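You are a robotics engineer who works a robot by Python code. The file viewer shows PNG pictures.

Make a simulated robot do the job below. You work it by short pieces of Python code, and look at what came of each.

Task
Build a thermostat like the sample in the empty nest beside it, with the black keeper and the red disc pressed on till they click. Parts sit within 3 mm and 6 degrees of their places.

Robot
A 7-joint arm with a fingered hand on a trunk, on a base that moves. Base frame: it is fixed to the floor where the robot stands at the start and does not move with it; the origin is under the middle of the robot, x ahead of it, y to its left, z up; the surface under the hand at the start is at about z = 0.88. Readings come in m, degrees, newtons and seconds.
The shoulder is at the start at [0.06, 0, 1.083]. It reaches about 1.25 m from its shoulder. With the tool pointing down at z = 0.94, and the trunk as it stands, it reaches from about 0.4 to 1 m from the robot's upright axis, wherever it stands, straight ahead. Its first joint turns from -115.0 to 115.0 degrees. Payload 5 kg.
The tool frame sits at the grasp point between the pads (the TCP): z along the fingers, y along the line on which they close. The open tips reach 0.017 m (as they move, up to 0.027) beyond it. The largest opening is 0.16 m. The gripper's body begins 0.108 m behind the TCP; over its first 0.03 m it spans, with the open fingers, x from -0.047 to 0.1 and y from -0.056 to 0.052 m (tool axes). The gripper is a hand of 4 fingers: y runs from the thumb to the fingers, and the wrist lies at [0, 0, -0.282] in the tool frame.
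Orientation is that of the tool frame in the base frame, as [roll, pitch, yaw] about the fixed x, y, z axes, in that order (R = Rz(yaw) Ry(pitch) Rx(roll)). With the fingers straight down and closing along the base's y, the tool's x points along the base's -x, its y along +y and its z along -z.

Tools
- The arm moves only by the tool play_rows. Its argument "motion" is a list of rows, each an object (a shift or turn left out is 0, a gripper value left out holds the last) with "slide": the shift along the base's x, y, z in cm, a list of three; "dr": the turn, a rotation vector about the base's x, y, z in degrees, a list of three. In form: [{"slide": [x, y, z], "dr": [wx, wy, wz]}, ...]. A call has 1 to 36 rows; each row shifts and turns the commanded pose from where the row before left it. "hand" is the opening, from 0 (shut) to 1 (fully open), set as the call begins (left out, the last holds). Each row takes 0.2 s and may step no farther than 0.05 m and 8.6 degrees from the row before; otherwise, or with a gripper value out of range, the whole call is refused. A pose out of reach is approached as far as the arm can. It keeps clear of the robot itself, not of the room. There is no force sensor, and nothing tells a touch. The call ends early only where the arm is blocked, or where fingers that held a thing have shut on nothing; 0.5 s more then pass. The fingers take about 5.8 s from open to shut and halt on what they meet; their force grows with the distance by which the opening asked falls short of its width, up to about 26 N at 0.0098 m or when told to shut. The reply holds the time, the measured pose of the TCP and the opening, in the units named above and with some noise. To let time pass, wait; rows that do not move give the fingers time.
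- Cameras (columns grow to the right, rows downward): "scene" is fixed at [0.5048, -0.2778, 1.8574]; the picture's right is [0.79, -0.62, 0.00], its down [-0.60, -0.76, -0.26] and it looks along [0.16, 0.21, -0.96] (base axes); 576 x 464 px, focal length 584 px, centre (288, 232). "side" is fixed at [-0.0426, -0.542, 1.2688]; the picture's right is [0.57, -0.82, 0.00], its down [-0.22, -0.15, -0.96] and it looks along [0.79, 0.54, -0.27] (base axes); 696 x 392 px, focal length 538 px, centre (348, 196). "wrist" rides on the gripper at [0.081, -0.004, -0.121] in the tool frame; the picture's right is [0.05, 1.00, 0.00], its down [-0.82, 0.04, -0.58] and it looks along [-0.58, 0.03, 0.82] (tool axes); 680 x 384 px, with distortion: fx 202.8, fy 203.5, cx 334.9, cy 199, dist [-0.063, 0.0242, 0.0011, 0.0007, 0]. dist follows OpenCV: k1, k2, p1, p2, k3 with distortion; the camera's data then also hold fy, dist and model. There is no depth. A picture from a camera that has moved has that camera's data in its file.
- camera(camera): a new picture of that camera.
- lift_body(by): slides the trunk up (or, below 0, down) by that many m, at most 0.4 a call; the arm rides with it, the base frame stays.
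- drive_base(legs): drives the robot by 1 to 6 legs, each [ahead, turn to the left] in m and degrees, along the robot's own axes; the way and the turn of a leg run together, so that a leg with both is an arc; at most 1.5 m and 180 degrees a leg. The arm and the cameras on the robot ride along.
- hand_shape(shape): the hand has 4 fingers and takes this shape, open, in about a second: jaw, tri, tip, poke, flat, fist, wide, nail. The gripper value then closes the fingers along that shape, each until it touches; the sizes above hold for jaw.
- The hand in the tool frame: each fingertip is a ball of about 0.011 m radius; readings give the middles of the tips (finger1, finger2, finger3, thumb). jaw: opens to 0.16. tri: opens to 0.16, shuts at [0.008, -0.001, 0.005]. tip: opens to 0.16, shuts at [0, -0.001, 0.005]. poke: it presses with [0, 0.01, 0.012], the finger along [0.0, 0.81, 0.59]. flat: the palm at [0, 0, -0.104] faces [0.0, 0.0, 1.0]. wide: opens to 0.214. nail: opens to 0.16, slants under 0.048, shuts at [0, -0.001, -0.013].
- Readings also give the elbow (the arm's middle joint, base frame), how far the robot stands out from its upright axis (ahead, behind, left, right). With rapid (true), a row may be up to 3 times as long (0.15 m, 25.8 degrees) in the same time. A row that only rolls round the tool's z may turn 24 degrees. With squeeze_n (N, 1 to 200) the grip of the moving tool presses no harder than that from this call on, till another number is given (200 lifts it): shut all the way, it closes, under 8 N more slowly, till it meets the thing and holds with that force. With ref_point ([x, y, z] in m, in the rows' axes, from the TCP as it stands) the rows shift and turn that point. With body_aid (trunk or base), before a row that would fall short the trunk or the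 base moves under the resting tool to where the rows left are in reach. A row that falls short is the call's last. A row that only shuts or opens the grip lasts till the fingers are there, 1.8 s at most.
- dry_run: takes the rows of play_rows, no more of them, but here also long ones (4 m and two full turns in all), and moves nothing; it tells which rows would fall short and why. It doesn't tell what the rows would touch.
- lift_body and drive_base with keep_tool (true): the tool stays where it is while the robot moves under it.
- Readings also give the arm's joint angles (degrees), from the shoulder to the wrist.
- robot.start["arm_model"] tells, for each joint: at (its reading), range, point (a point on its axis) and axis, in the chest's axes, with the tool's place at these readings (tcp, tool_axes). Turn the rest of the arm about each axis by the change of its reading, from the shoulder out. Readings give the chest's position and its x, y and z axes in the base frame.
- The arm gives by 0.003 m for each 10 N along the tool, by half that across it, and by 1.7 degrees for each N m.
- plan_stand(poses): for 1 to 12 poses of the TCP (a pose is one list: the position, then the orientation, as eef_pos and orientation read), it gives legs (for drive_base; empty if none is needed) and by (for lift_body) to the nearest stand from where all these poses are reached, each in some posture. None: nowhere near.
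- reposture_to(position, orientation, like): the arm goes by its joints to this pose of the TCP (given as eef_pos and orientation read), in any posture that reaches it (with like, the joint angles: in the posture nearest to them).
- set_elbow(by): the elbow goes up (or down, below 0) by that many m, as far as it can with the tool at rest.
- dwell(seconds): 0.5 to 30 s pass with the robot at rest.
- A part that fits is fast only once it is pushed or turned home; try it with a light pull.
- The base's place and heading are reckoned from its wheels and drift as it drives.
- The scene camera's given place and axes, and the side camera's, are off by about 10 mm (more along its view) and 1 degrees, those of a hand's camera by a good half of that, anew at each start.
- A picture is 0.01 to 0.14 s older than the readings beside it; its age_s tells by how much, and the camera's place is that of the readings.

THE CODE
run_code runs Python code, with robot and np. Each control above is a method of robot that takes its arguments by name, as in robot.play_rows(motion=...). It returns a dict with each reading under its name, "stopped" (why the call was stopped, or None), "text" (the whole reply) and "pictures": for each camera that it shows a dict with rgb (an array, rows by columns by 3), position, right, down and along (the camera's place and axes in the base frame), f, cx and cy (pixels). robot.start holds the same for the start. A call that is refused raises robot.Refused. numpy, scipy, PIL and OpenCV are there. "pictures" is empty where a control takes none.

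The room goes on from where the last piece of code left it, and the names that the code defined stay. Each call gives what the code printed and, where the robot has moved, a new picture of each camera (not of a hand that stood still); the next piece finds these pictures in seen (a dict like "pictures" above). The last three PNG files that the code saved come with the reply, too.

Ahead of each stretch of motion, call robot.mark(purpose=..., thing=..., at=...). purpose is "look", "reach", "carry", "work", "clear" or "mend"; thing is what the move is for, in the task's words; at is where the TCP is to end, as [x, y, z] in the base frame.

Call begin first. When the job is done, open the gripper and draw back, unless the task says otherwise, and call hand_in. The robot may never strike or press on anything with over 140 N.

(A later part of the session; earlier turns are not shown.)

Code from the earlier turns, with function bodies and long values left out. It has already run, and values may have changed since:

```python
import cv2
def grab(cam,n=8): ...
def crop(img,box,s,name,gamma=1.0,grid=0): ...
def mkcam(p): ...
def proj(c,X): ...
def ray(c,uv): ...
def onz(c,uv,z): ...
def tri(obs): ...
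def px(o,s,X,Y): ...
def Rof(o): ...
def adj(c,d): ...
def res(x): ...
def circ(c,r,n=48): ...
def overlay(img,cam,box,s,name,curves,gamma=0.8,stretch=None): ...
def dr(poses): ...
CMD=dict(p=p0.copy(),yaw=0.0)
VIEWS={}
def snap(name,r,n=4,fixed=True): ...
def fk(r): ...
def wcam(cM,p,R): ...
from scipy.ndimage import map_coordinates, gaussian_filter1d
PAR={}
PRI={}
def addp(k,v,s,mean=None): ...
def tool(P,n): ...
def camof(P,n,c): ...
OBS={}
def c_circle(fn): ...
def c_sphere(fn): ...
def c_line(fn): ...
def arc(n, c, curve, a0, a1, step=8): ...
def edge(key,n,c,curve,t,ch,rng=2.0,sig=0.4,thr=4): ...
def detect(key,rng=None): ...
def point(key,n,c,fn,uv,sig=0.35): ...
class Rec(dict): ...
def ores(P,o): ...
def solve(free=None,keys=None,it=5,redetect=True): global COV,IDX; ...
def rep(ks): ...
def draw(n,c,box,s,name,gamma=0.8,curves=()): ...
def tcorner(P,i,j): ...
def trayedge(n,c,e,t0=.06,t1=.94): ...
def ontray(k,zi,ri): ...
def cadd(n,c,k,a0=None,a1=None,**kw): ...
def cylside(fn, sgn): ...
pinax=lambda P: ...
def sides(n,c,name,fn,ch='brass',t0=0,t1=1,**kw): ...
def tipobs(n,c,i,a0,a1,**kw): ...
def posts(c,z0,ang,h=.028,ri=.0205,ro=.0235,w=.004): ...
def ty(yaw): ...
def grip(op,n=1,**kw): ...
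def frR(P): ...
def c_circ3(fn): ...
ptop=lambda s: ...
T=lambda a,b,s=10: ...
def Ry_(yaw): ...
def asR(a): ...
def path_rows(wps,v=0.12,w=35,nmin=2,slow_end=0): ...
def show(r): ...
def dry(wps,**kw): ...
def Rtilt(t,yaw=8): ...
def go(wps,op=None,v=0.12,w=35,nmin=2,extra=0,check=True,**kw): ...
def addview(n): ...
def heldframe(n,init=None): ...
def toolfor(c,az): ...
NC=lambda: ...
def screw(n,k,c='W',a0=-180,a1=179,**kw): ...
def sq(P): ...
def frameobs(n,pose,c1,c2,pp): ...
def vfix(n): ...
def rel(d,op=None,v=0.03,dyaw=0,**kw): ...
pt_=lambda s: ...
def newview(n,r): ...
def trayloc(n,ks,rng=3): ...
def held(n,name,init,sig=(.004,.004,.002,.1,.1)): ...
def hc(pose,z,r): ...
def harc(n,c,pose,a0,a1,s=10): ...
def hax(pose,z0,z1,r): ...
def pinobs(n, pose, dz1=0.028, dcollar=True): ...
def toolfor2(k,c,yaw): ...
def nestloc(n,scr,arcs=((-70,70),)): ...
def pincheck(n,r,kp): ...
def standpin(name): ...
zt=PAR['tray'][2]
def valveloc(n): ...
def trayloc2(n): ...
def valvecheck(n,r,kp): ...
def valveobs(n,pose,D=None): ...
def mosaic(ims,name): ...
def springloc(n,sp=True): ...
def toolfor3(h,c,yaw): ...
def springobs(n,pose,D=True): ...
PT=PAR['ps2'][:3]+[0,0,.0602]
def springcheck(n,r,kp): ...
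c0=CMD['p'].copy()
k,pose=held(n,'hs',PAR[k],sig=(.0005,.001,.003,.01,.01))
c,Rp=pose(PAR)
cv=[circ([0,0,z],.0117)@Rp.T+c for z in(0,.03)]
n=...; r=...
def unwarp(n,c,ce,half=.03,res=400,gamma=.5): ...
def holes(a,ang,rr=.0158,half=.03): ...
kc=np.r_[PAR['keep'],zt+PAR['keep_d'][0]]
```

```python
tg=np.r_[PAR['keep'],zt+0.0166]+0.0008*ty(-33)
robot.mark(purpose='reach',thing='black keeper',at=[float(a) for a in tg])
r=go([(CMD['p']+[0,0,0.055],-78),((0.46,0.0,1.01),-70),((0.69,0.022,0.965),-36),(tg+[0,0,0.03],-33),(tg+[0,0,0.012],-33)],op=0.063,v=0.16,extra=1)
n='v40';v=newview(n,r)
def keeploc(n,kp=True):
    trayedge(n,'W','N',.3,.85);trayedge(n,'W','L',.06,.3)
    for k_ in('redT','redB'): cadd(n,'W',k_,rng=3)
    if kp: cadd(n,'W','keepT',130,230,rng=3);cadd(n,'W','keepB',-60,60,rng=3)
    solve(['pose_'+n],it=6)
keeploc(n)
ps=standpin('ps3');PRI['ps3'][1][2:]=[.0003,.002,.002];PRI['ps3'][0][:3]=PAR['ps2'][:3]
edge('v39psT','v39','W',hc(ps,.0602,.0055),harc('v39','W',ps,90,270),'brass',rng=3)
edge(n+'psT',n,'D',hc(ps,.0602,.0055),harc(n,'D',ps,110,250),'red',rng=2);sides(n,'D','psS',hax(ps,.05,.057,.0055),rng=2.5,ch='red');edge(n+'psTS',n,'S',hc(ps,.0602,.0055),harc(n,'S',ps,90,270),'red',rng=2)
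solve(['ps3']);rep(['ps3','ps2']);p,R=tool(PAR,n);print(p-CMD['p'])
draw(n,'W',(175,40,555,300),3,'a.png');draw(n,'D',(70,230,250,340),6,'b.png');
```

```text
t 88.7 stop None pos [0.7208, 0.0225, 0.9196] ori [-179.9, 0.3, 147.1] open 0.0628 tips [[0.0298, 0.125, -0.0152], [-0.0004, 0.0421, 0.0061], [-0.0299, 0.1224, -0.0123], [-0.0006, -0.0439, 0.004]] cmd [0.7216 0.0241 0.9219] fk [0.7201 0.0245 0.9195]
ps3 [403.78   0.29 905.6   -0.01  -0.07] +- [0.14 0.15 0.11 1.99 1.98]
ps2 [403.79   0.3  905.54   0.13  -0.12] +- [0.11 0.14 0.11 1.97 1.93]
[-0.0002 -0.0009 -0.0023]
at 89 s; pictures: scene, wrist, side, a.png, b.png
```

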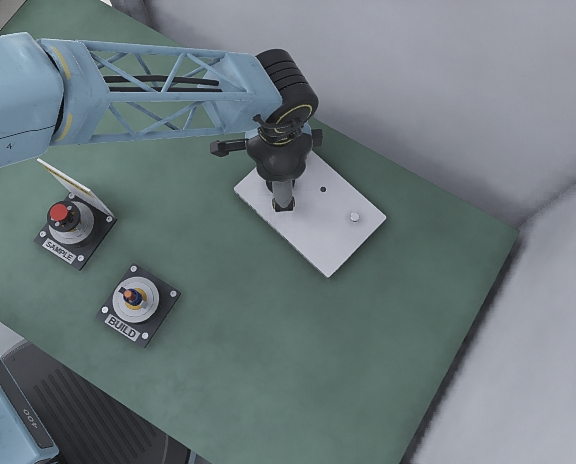

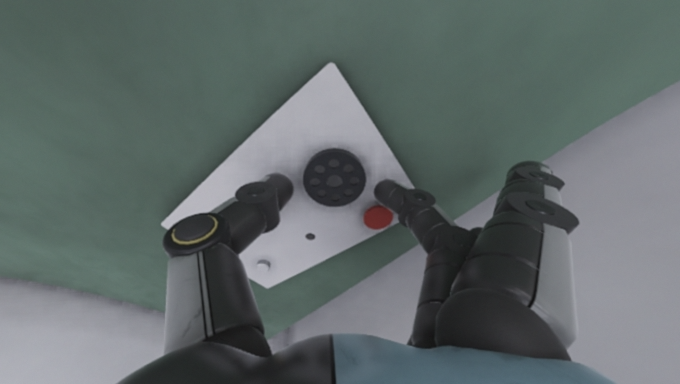

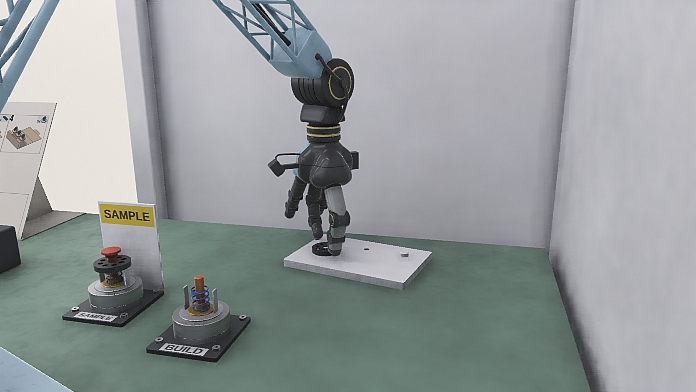

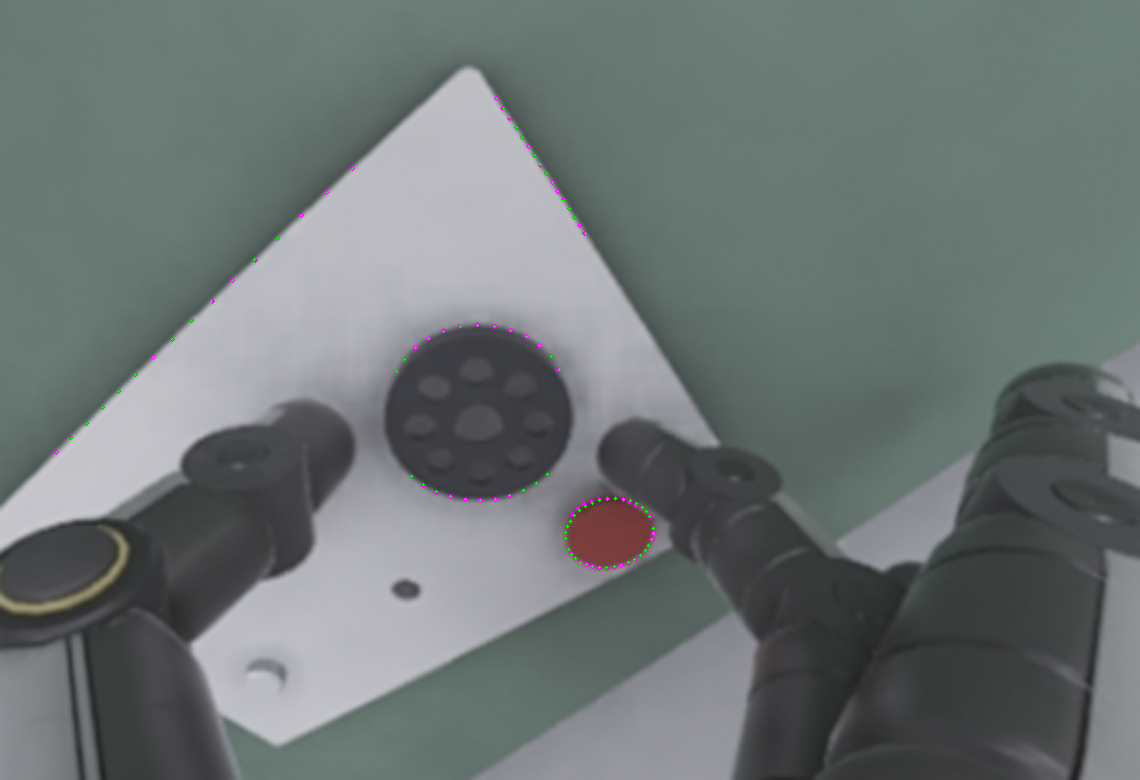

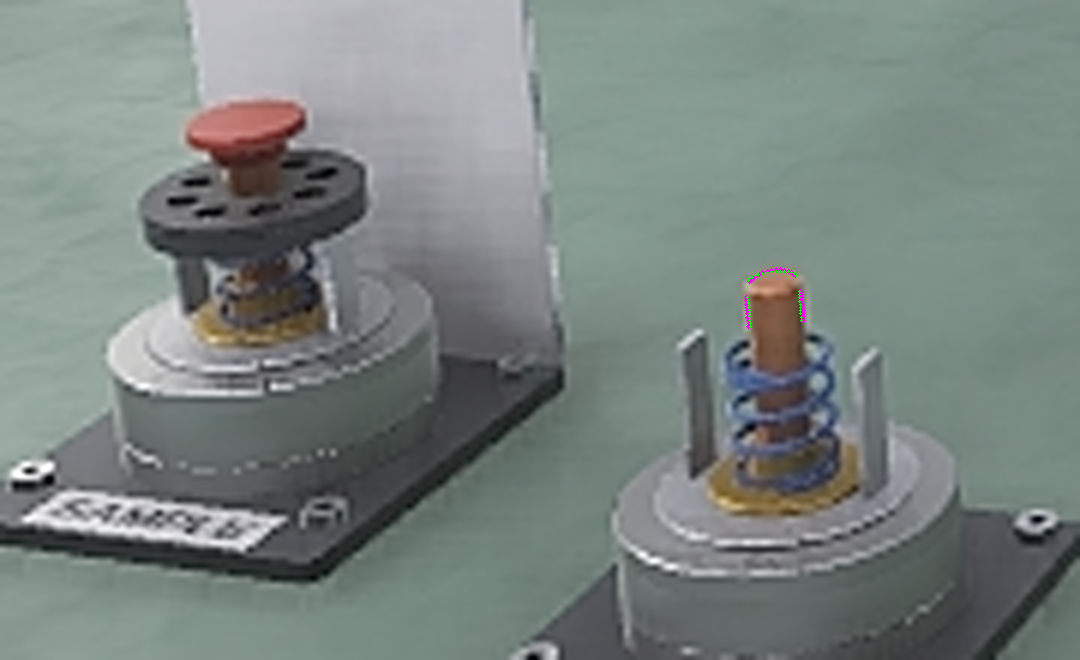

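```python
r=go([(tg+[0,0.0004,0.0005],-33)],v=0.02)
n='v41';v=newview(n,r);keeploc(n);p,R=tool(PAR,n);e=R.T@(np.r_[PAR['keep'],zt]-p);print(p-CMD['p'],'keeper base in tool',e)
draw(n,'W',(245,120,425,250),6,'a.png',curves=list(p+v['tips']@R.T));draw(n,'D',(290,195,370,275),9,'c.png');
```

```text
t 90.0 stop None pos [0.7225, 0.0249, 0.9118] ori [179.9, 0.3, 147.1] open 0.0628 tips [[0.0298, 0.125, -0.0152], [-0.0004, 0.0421, 0.0061], [-0.0299, 0.1224, -0.0123], [-0.0006, -0.0439, 0.004]] cmd [0.7216 0.0245 0.9104] fk [0.7208 0.0251 0.9104]
[0.0006 0.0001 0.0005] keeper base in tool [ 0.0003 -0.0015  0.0176]
at 90 s; pictures: scene, wrist, side, a.png, c.png
```

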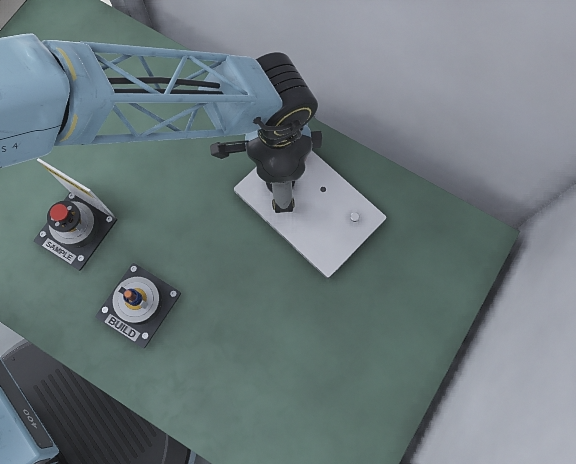

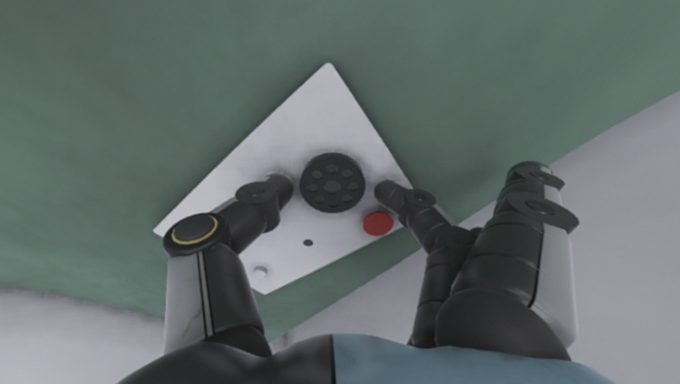

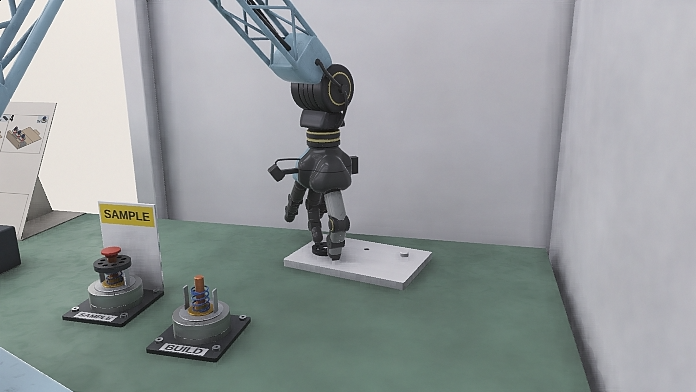

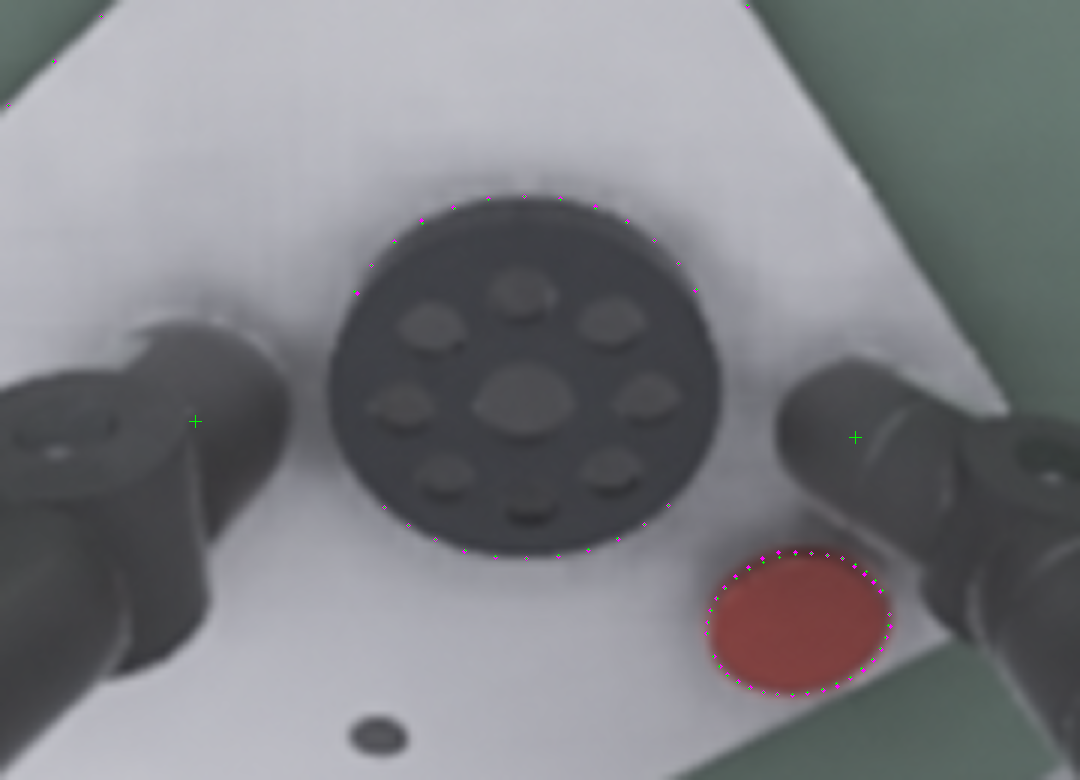

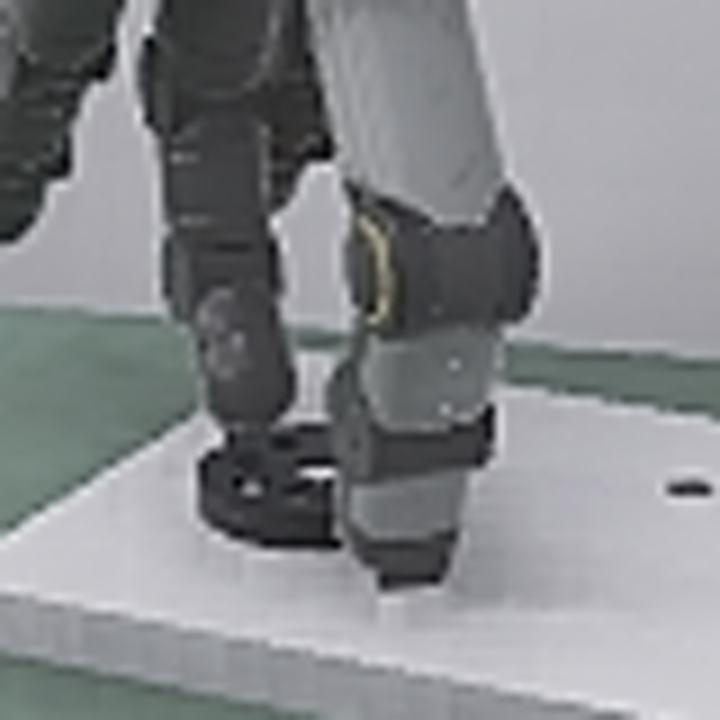

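```python
r=rel([-0.3,-0.4,-1.2],op=0.0,squeeze_n=4,extra=4)
n='v42';v=newview(n,r);keeploc(n,False);p,R=tool(PAR,n);e=R.T@(np.r_[PAR['keep'],zt]-p);print(p-CMD['p'],'keeper base in tool',e)
def keepobs(n,pose,D=None):
    edge(n+'hkT',n,'W',hc(pose,.00804,.026),harc(n,'W',pose,120,240,7),'dark',rng=3)
    edge(n+'hkB',n,'W',hc(pose,.0003,.026),harc(n,'W',pose,-70,70,7),'dark',rng=3)
    if D:
        edge(n+'hkDB',n,'D',hc(pose,.0003,.026),harc(n,'D',pose,*D[0],7),'dark',rng=2)
        if len(D)>1: edge(n+'hkDT',n,'D',hc(pose,.00804,.026),harc(n,'D',pose,*D[1],7),'dark',rng=2)
k,pose=held(n,'hk',np.r_[e,0,0],sig=(.003,.003,.001,.03,.03));keepobs(n,pose,[(-85,-10)]);solve([k],it=7);rep([k])
a=draw(n,'W',(275,135,395,235),5,'a.png')
if 0.04<r['opening']<0.052:
    robot.mark(purpose='carry',thing='black keeper',at=[0.404,0.001,0.965])
    r=rel([0,0,6],v=0.03)
    n='v43';v=newview(n,r);keeploc(n,False)
    k,pose=held(n,'hk',PAR[k],sig=(.003,.003,.003,.05,.05));keepobs(n,pose,[(-85,-10)]);solve([k],it=7);rep([k])
    b=draw(n,'W',(275,135,395,235),5,'a.png');mosaic([a,b],'a.png')
draw(n,'D',(290,195,370,275),9,'c.png');
```

```text
t 93.0 stop None pos [0.7202, 0.0235, 0.9119] ori [-179.7, 0.2, 147.0] open 0.0468 tips [[0.0292, 0.1057, -0.001], [-0.0002, 0.0337, 0.0058], [-0.0295, 0.1097, -0.0029], [0.0004, -0.0362, 0.0039]] cmd [0.7213 0.0241 0.9092] fk [0.7217 0.0226 0.9098]
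[ 0.0003 -0.0009  0.0017] keeper base in tool [0.0005 0.0001 0.0176]
hk_v42 [ 0.62 -0.66 17.55 -0.57 -2.03] +- [ 0.2   0.12  0.3  13.68  7.96]
t 94.1 stop None pos [0.7223, 0.0242, 0.9138] ori [180.0, 0.4, 147.1] open 0.0434 tips [[0.0292, 0.1057, -0.001], [0.0001, 0.0302, 0.0047], [-0.0301, 0.1076, -0.0011], [-0.0007, -0.0326, 0.0031]] cmd [0.7213 0.0241 0.9152] fk [0.7232 0.0241 0.9131]
hk_v43 [ 0.9  -1.34 20.27  4.68 -3.27] +- [ 0.21  0.12  0.32 15.49  8.54]
at 94 s; pictures: scene, wrist, side, a.png, c.png
```

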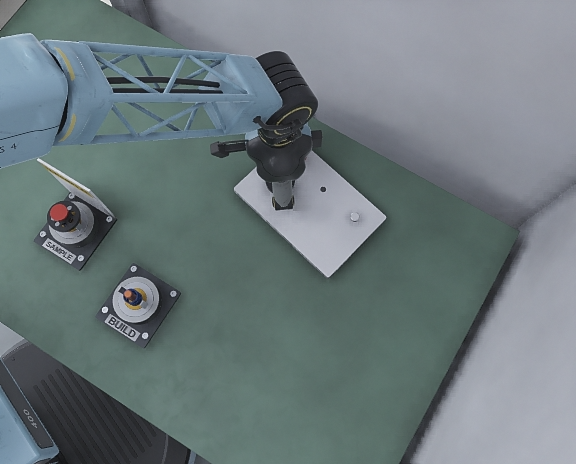

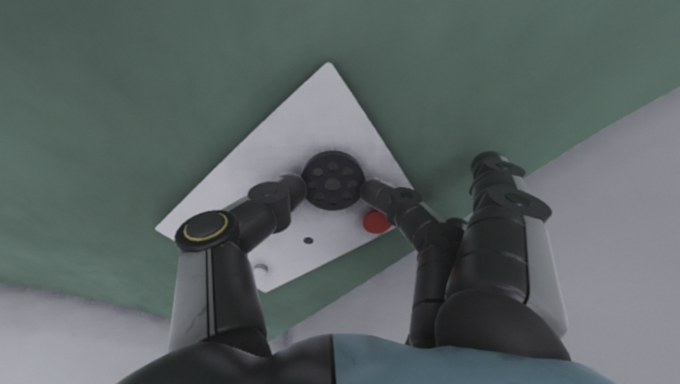

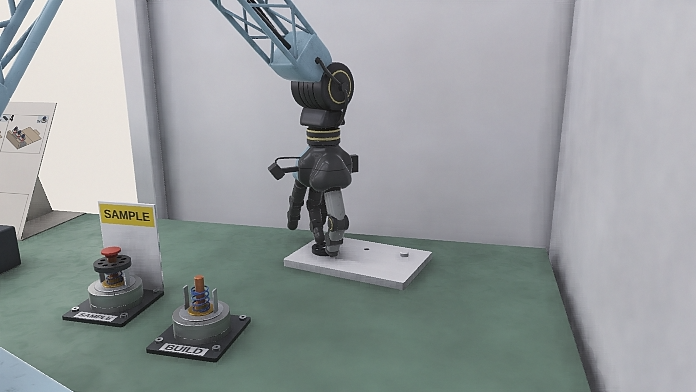

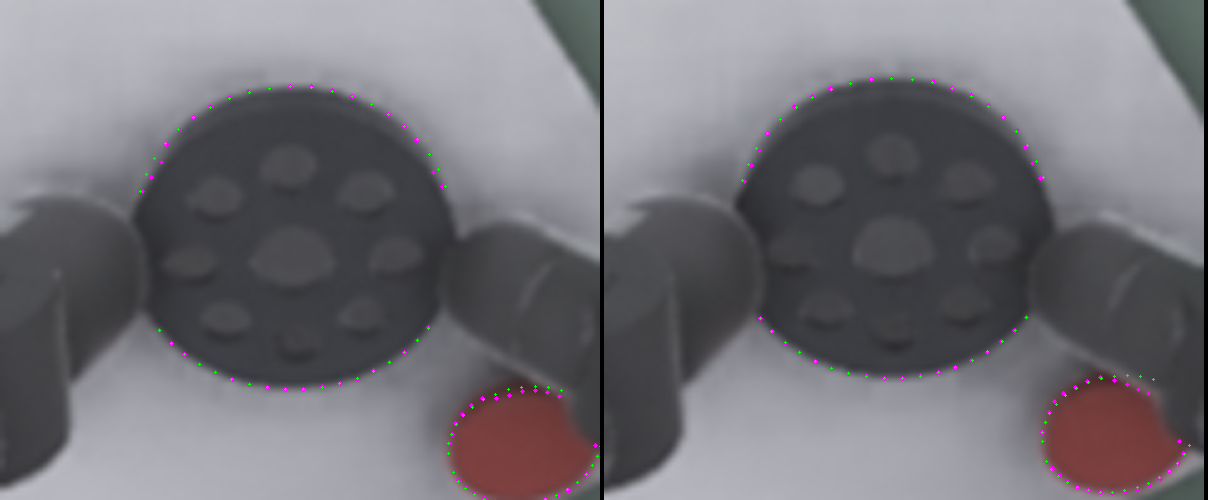

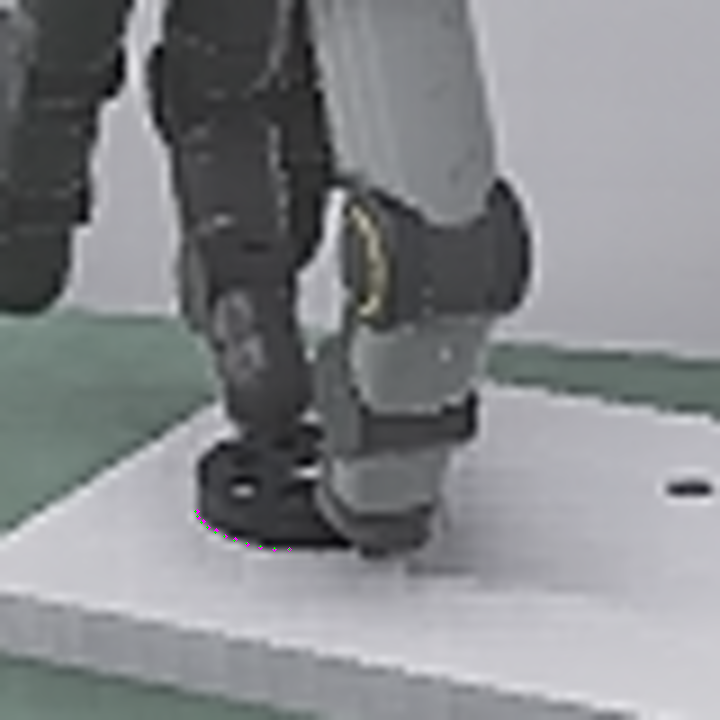

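```python
c,Rp=pose(PAR);print('keeper',c,zt)
ta=PAR['tray'][3];ex=np.array([np.cos(ta),np.sin(ta),0]);ey=np.array([-np.sin(ta),np.cos(ta),0]);NL=tcorner(PAR,-1,1)
kt=NL+0.0145*ex-0.036*ey;print(kt)
tg=np.r_[kt[:2],zt+0.0192]+0.001*ty(-45)
robot.mark(purpose='mend',thing='black keeper',at=[float(a) for a in tg])
c0=CMD['p'].copy();c0[2]=tg[2]
r=go([(c0,-33),(c0+(tg-c0)*0.55,-40)],v=0.025,w=10,squeeze_n=2)
n='v44';v=newview(n,r)
def keeploc(n):
    trayedge(n,'W','N',.1,.5);trayedge(n,'W','N',.9,.98);trayedge(n,'W','L',.03,.2);trayedge(n,'W','F',.1,.6)
    cadd(n,'W','redB',-80,0,rng=3);cadd(n,'W','redT',180,265,rng=3)
    solve(['pose_'+n],it=6)
keeploc(n);p,R=tool(PAR,n);print(p-CMD['p'],p[2]-zt)
k,pose=held(n,'hk',[0,-.001,p[2]-zt,0,0],sig=(.006,.006,.0005,.01,.01));keepobs(n,pose,[(-85,-10)]);solve([k],it=7);rep([k])
c,Rp=pose(PAR);print(c,(c-NL)@ex,(NL-c)@ey)
draw(n,'W',(195,80,475,320),4,'a.png');draw(n,'D',(275,195,365,285),9,'c.png');
```

```text
keeper [0.7209 0.0238 0.8934] 0.8932713246857997
[0.6658 0.0308 0.8933]
t 96.6 stop None pos [0.6925, 0.0291, 0.913] ori [179.5, 0.3, 140.0] open 0.0431 tips [[0.0302, 0.114, -0.0068], [-0.0009, 0.0317, 0.0061], [-0.0302, 0.1152, -0.0069], [0.0007, -0.032, 0.004]] cmd [0.6912 0.0282 0.9125] fk [0.6934 0.0281 0.912 ]
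[ 0.0018 -0.0009  0.0002] 0.019389781438970743
hk_v44 [-3.56  0.91 19.24 -0.95  6.54] +- [0.3  0.25 0.34 9.17 6.79]
[0.6965 0.0258 0.8934] 0.044265038425205676 0.045043869908531056
at 97 s; pictures: scene, wrist, side, a.png, c.png
```

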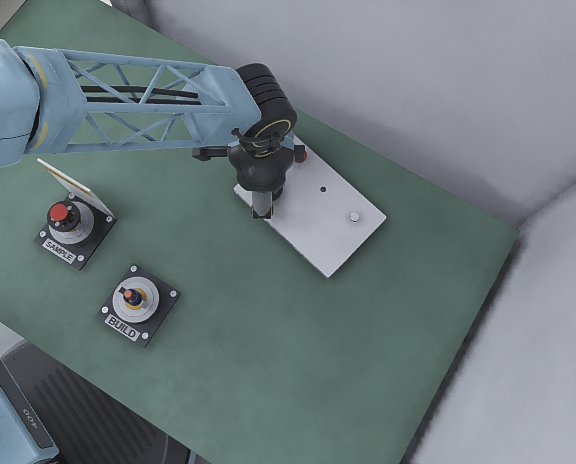

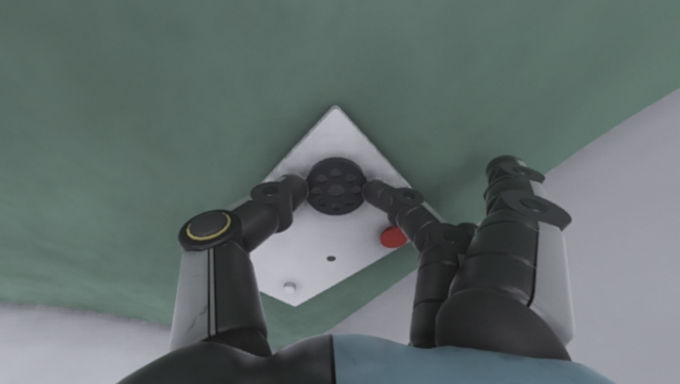

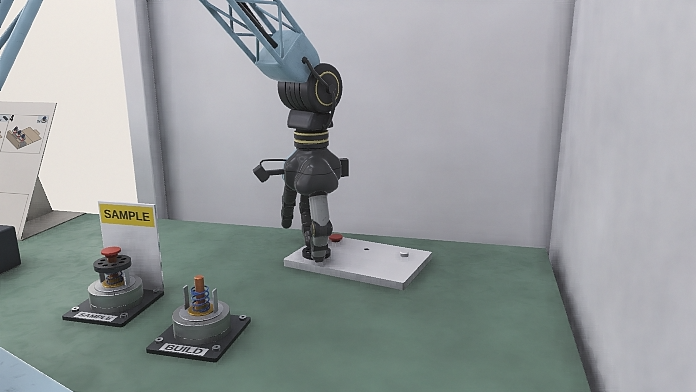

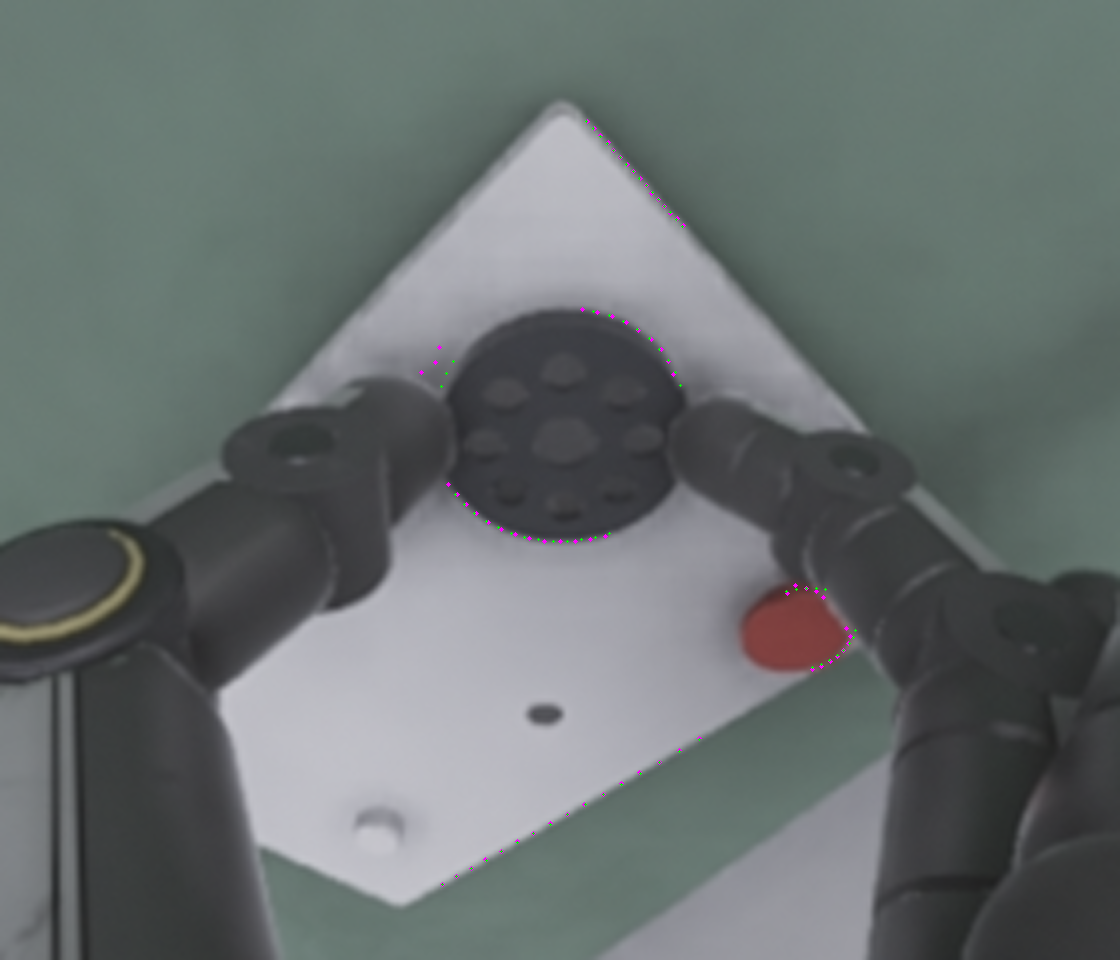

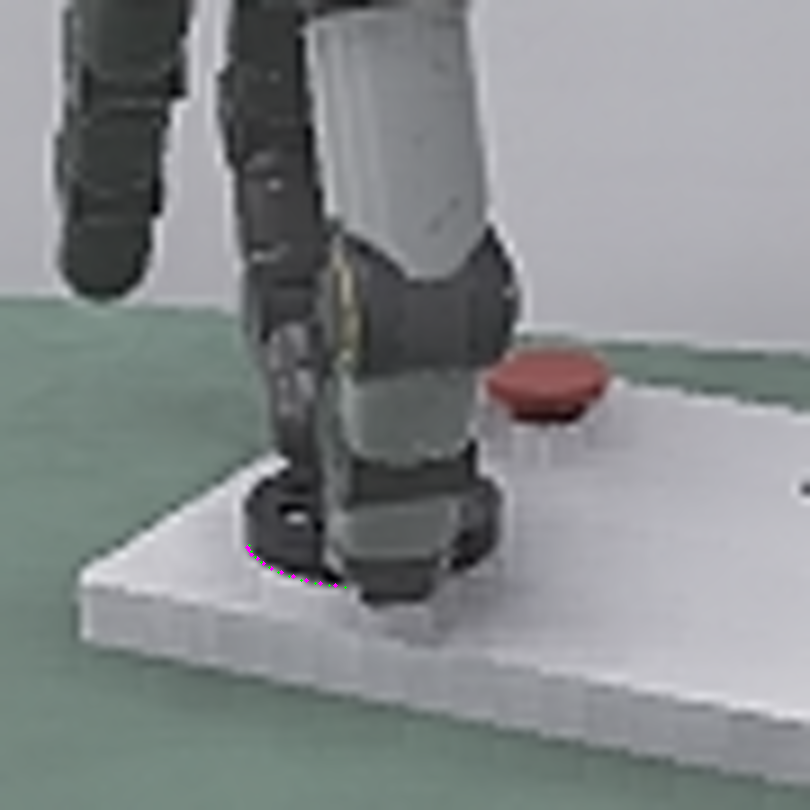

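```python
h=[-0.003,0.0003,0.0197,0,0]
def kpos(dN,dL): return np.r_[(NL+dN*ex-dL*ey)[:2],zt]
r=go([toolfor3(h,kpos(.036,.048),-62),toolfor3([-0.0015,0.0003,0.0197,0,0],kpos(.018,.052),-75)],v=0.02,w=18)
n='v45';v=newview(n,r)
def keeploc(n):
    trayedge(n,'W','N',.1,.5);trayedge(n,'W','N',.9,.98);trayedge(n,'W','L',.03,.5);trayedge(n,'W','R',.05,.5)
    solve(['pose_'+n],it=6)
keeploc(n);p,R=tool(PAR,n);print(p-CMD['p'],p[2]-zt)
k,pose=held(n,'hk',[-.003,0,p[2]-zt,0,0],sig=(.006,.006,.0005,.01,.01));keepobs(n,pose,[(10,85)]);solve([k],it=5);keepobs(n,pose,[(10,85)]);solve([k],it=5);rep([k])
c,Rp=pose(PAR);print(c,(c-NL)@ex,(NL-c)@ey)
draw(n,'W',(195,80,475,320),4,'a.png');draw(n,'D',(265,195,365,285),9,'c.png');mosaic([holes(unwarp(n,'W',c+[0,0,.008]),20)],'b.png')
```

```text
t 99.7 stop None pos [0.6716, 0.0164, 0.9138] ori [179.5, 0.3, 105.2] open 0.0415 tips [[0.0299, 0.1146, -0.007], [0.0003, 0.031, 0.0063], [-0.0301, 0.1149, -0.0079], [0.0007, -0.032, 0.004]] cmd [0.6707 0.0167 0.913 ] fk [0.6727 0.0163 0.9116]
[ 0.0014  0.0002 -0.0004] 0.01931664198059968
hk_v45 [-3.74 -0.73 20.04  4.36  8.71] +- [0.24 0.29 0.3  9.44 9.03]
[0.6726 0.0131 0.8926] 0.01884291805137688 0.05441153631231729
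at 100 s; pictures: scene, wrist, side, a.png, c.png, b.png
```

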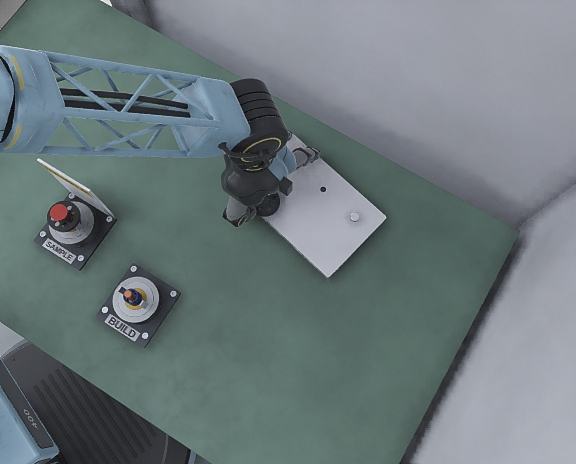

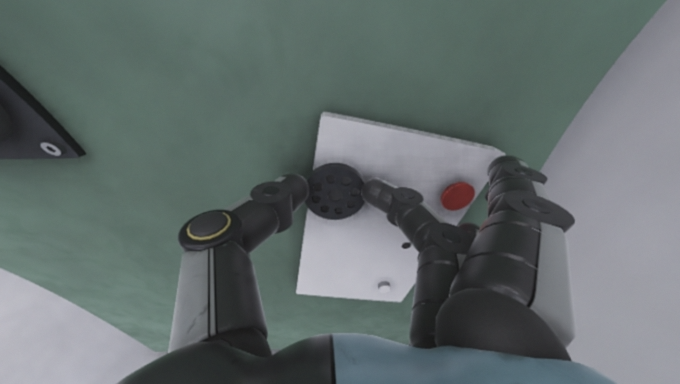

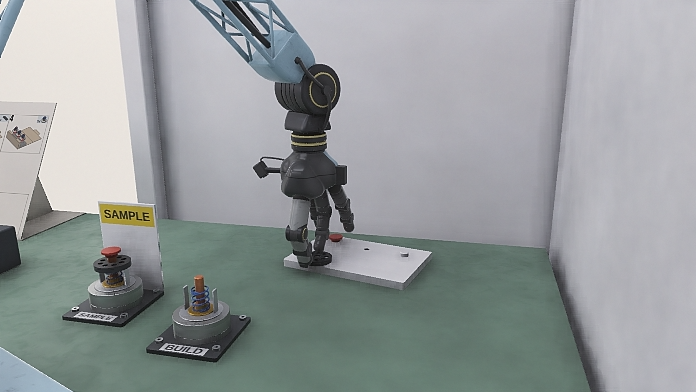

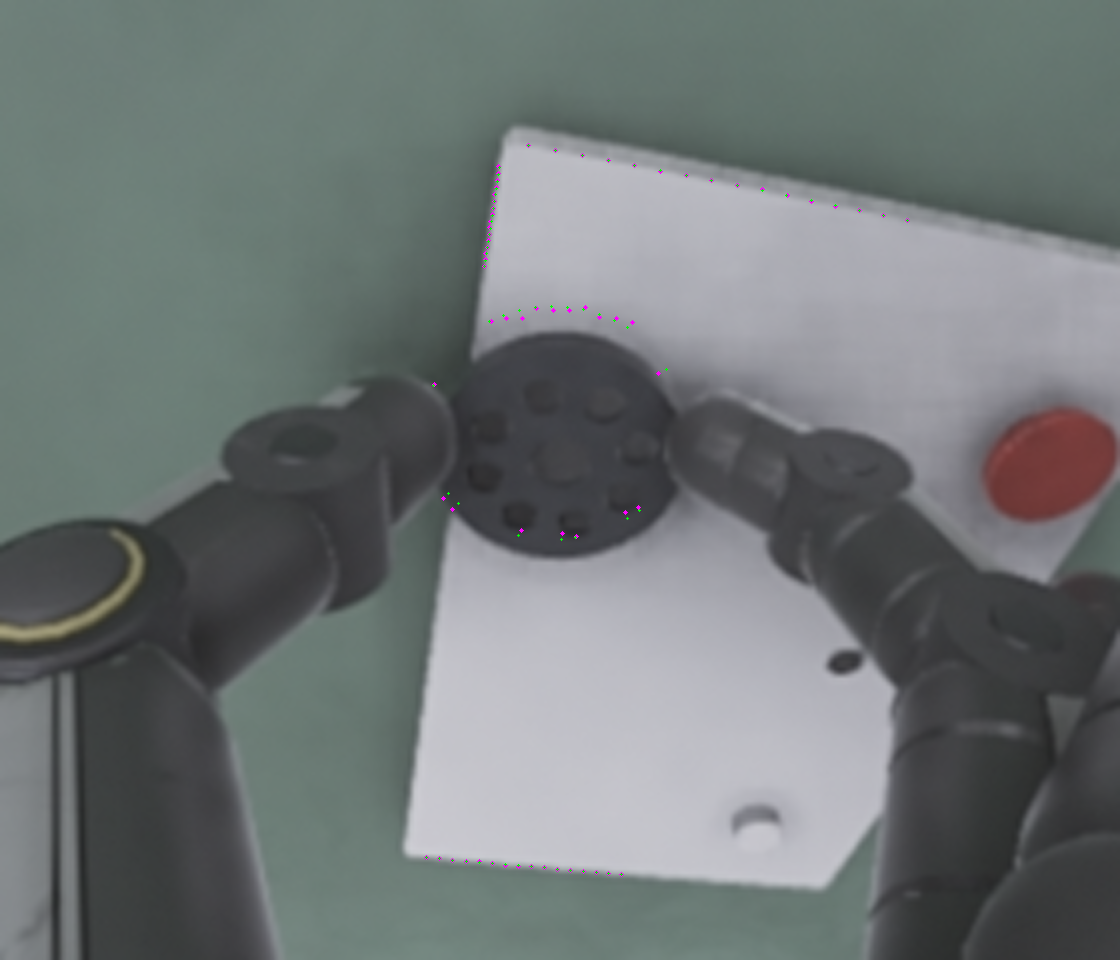

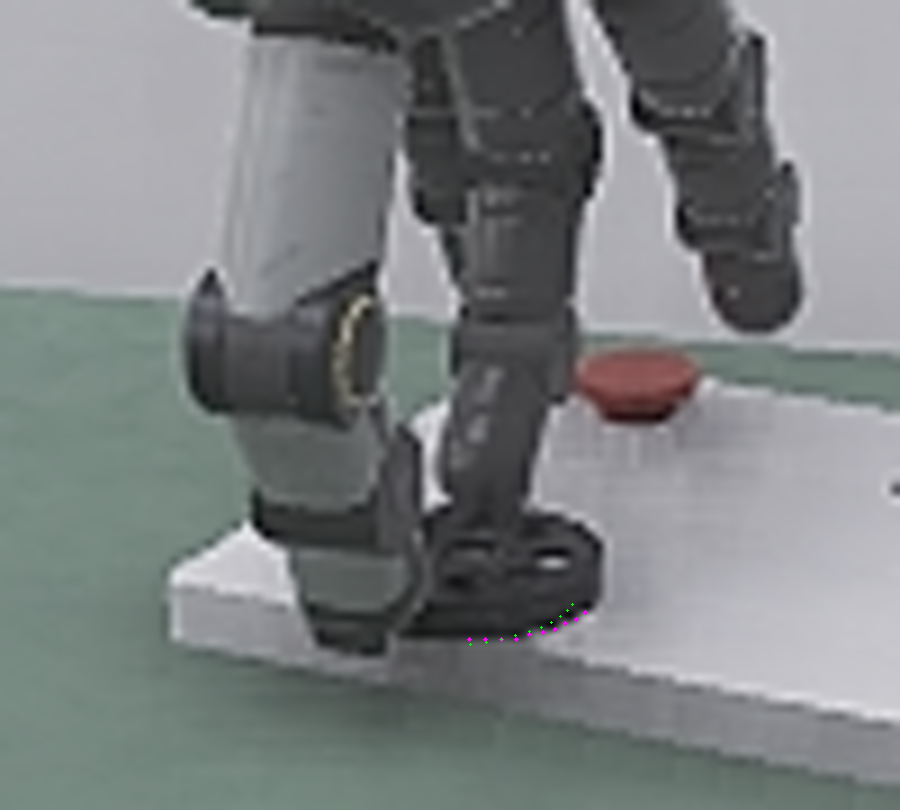

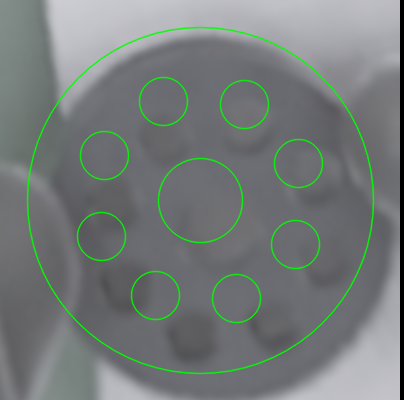

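```python
r=grip(0.063)
n='v46';v=newview(n,r);keeploc(n);p,R=tool(PAR,n);print(p-CMD['p'],p[2]-zt)
for kk in [kk for kk in OBS if kk.startswith(('v45hk','v44hk'))]: OBS.pop(kk)
addp('k2',[0.6745,0.008],.01)
k2=lambda P:(np.r_[P['k2'],P['tray'][2]],np.eye(3))
for i in range(2): keepobs(n,k2,[(10,85)]);solve(['k2'],it=5)
rep(['k2']);c=k2(PAR)[0];print((c-NL)@ex,(NL-c)@ey)
def holeang(n,c_,ce,R=np.eye(3)):
    im=VIEWS[n][c_]['rgb'].mean(2);cam=camof(PAR,n,c_);best=[]
    for a in np.arange(0,45,.5):
        t=np.radians(a+45*np.arange(8))[:,None];u=T(0,345,15)[None]
        def smp(r_):
            X=np.stack([.016*np.cos(t)+r_*np.cos(u),.016*np.sin(t)+r_*np.sin(u),0*t+0*u],-1)@R.T+ce;q=proj(cam,X);return map_coordinates(im,[q[...,1]-.5,q[...,0]-.5],order=1)
        best.append(np.abs(smp(.0028)-smp(.0048)).mean())
    return np.argmax(best)*.5
print(holeang('v23','W',kc),holeang('v41','W',kc),holeang('v18','W',PAR['sk']));ha=holeang(n,'W',c+[0,0,.008]);print(ha)
mosaic([draw(n,'W',(255,120,415,260),4,'a.png'),holes(unwarp(n,'W',c+[0,0,.008]),ha)],'a.png')
```

```text
t 101.3 stop None pos [0.6705, 0.015, 0.9125] ori [179.6, 0.3, 105.3] open 0.0638 tips [[0.0299, 0.1244, -0.0135], [0.0, 0.0433, 0.0063], [-0.0299, 0.1245, -0.0154], [0.0, -0.0433, 0.0041]] cmd [0.6707 0.0167 0.913 ] fk [0.6723 0.0152 0.9104]
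[ 0.0003 -0.0003 -0.0014] 0.0182844268700304
k2 [674.9   8.3] +- [0.14 0.09]
0.02053096782496433 0.05946913333098853
17.0 14.5 17.5
30.0
at 101 s; pictures: scene, wrist, side, a.png
```

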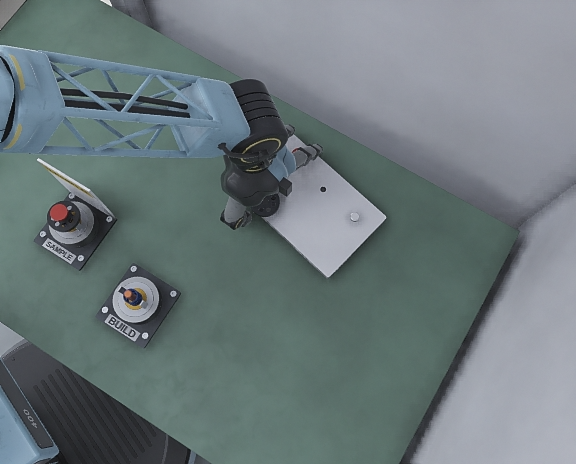

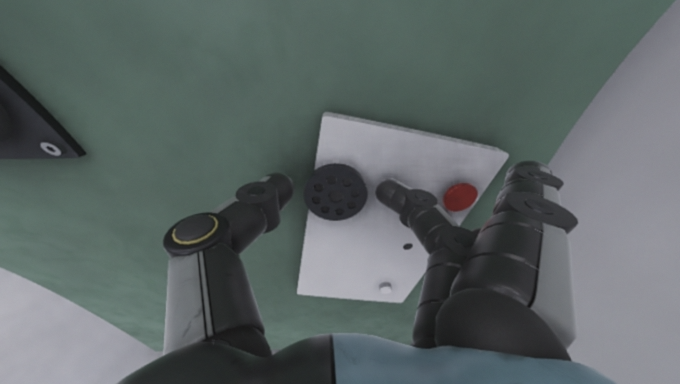

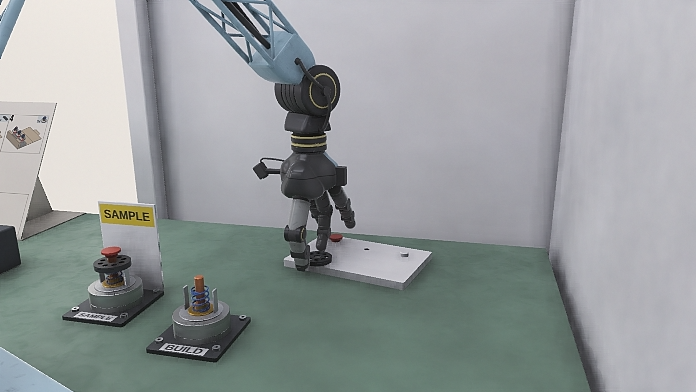

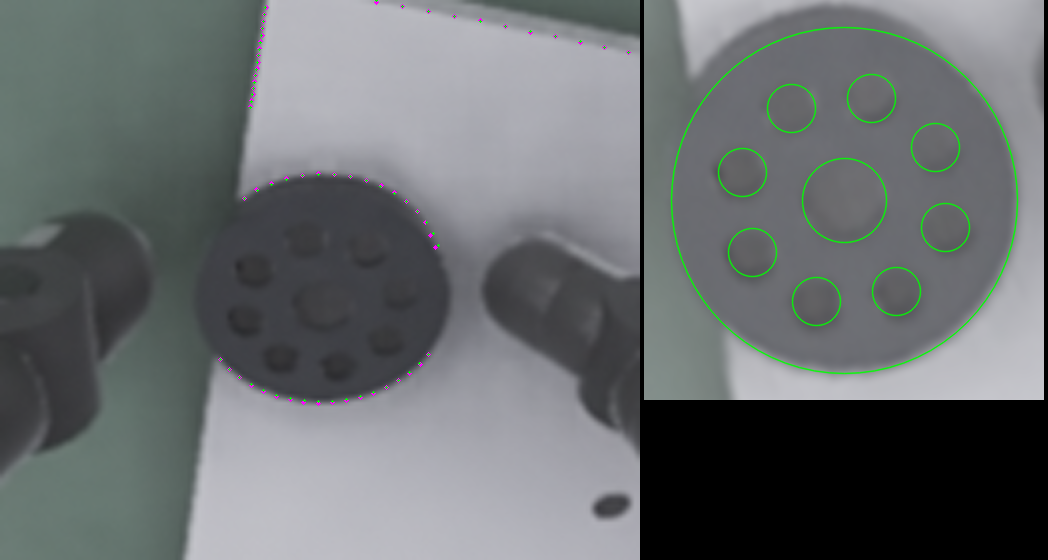

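```python
rho=np.radians(7.5)
hk=[0,-0.0006*np.cos(rho)-0.0122*np.sin(rho)+0.0004,0.0122*np.cos(rho),rho,0]
pt,Rt=toolfor3(hk,k2(PAR)[0],-72)
tp=np.array([[0,.0335,.0062],[0,-.036,.004]])@Rt.T+pt-k2(PAR)[0];print(tp@ty(-72),tp[:,2],pt)
robot.mark(purpose='mend',thing='black keeper',at=[float(a) for a in pt])
r=go([(pt+[-0.0004,0.0003,0.0010],Rt)],v=0.015,w=9)
n='v47';v=newview(n,r);keeploc(n);keepobs(n,k2);solve(['pose_'+n]);p,R=tool(PAR,n);print(p-CMD['p'],p-pt)
tp=np.array([[0,.0335,.0062],[0,-.036,.004]])@R.T+p-k2(PAR)[0];print(tp@ty(-72),tp@ty(18),tp[:,2])
draw(n,'W',(235,110,435,270),5,'a.png');draw(n,'D',(265,205,365,295),9,'c.png',curves=list(p+v['tips']@R.T));
```

```text
[ 0.0342 -0.035 ] [0.0105 0.0036] [0.6751 0.0084 0.9055]
t 103.4 stop None pos [0.6747, 0.0083, 0.905] ori [172.3, 0.3, 108.2] open 0.0625 tips [[0.0299, 0.1242, -0.015], [0.0003, 0.0416, 0.0056], [-0.0298, 0.125, -0.0151], [0.0, -0.0433, 0.0041]] cmd [0.6747 0.0087 0.9065] fk [0.6759 0.0074 0.9051]
[ 0.0008 -0.002  -0.0024] [ 0.0004 -0.0017 -0.0014]
[ 0.0341 -0.0351] [-0.0017 -0.0019] [0.0092 0.002 ]
at 103 s; pictures: scene, wrist, side, a.png, c.png
```

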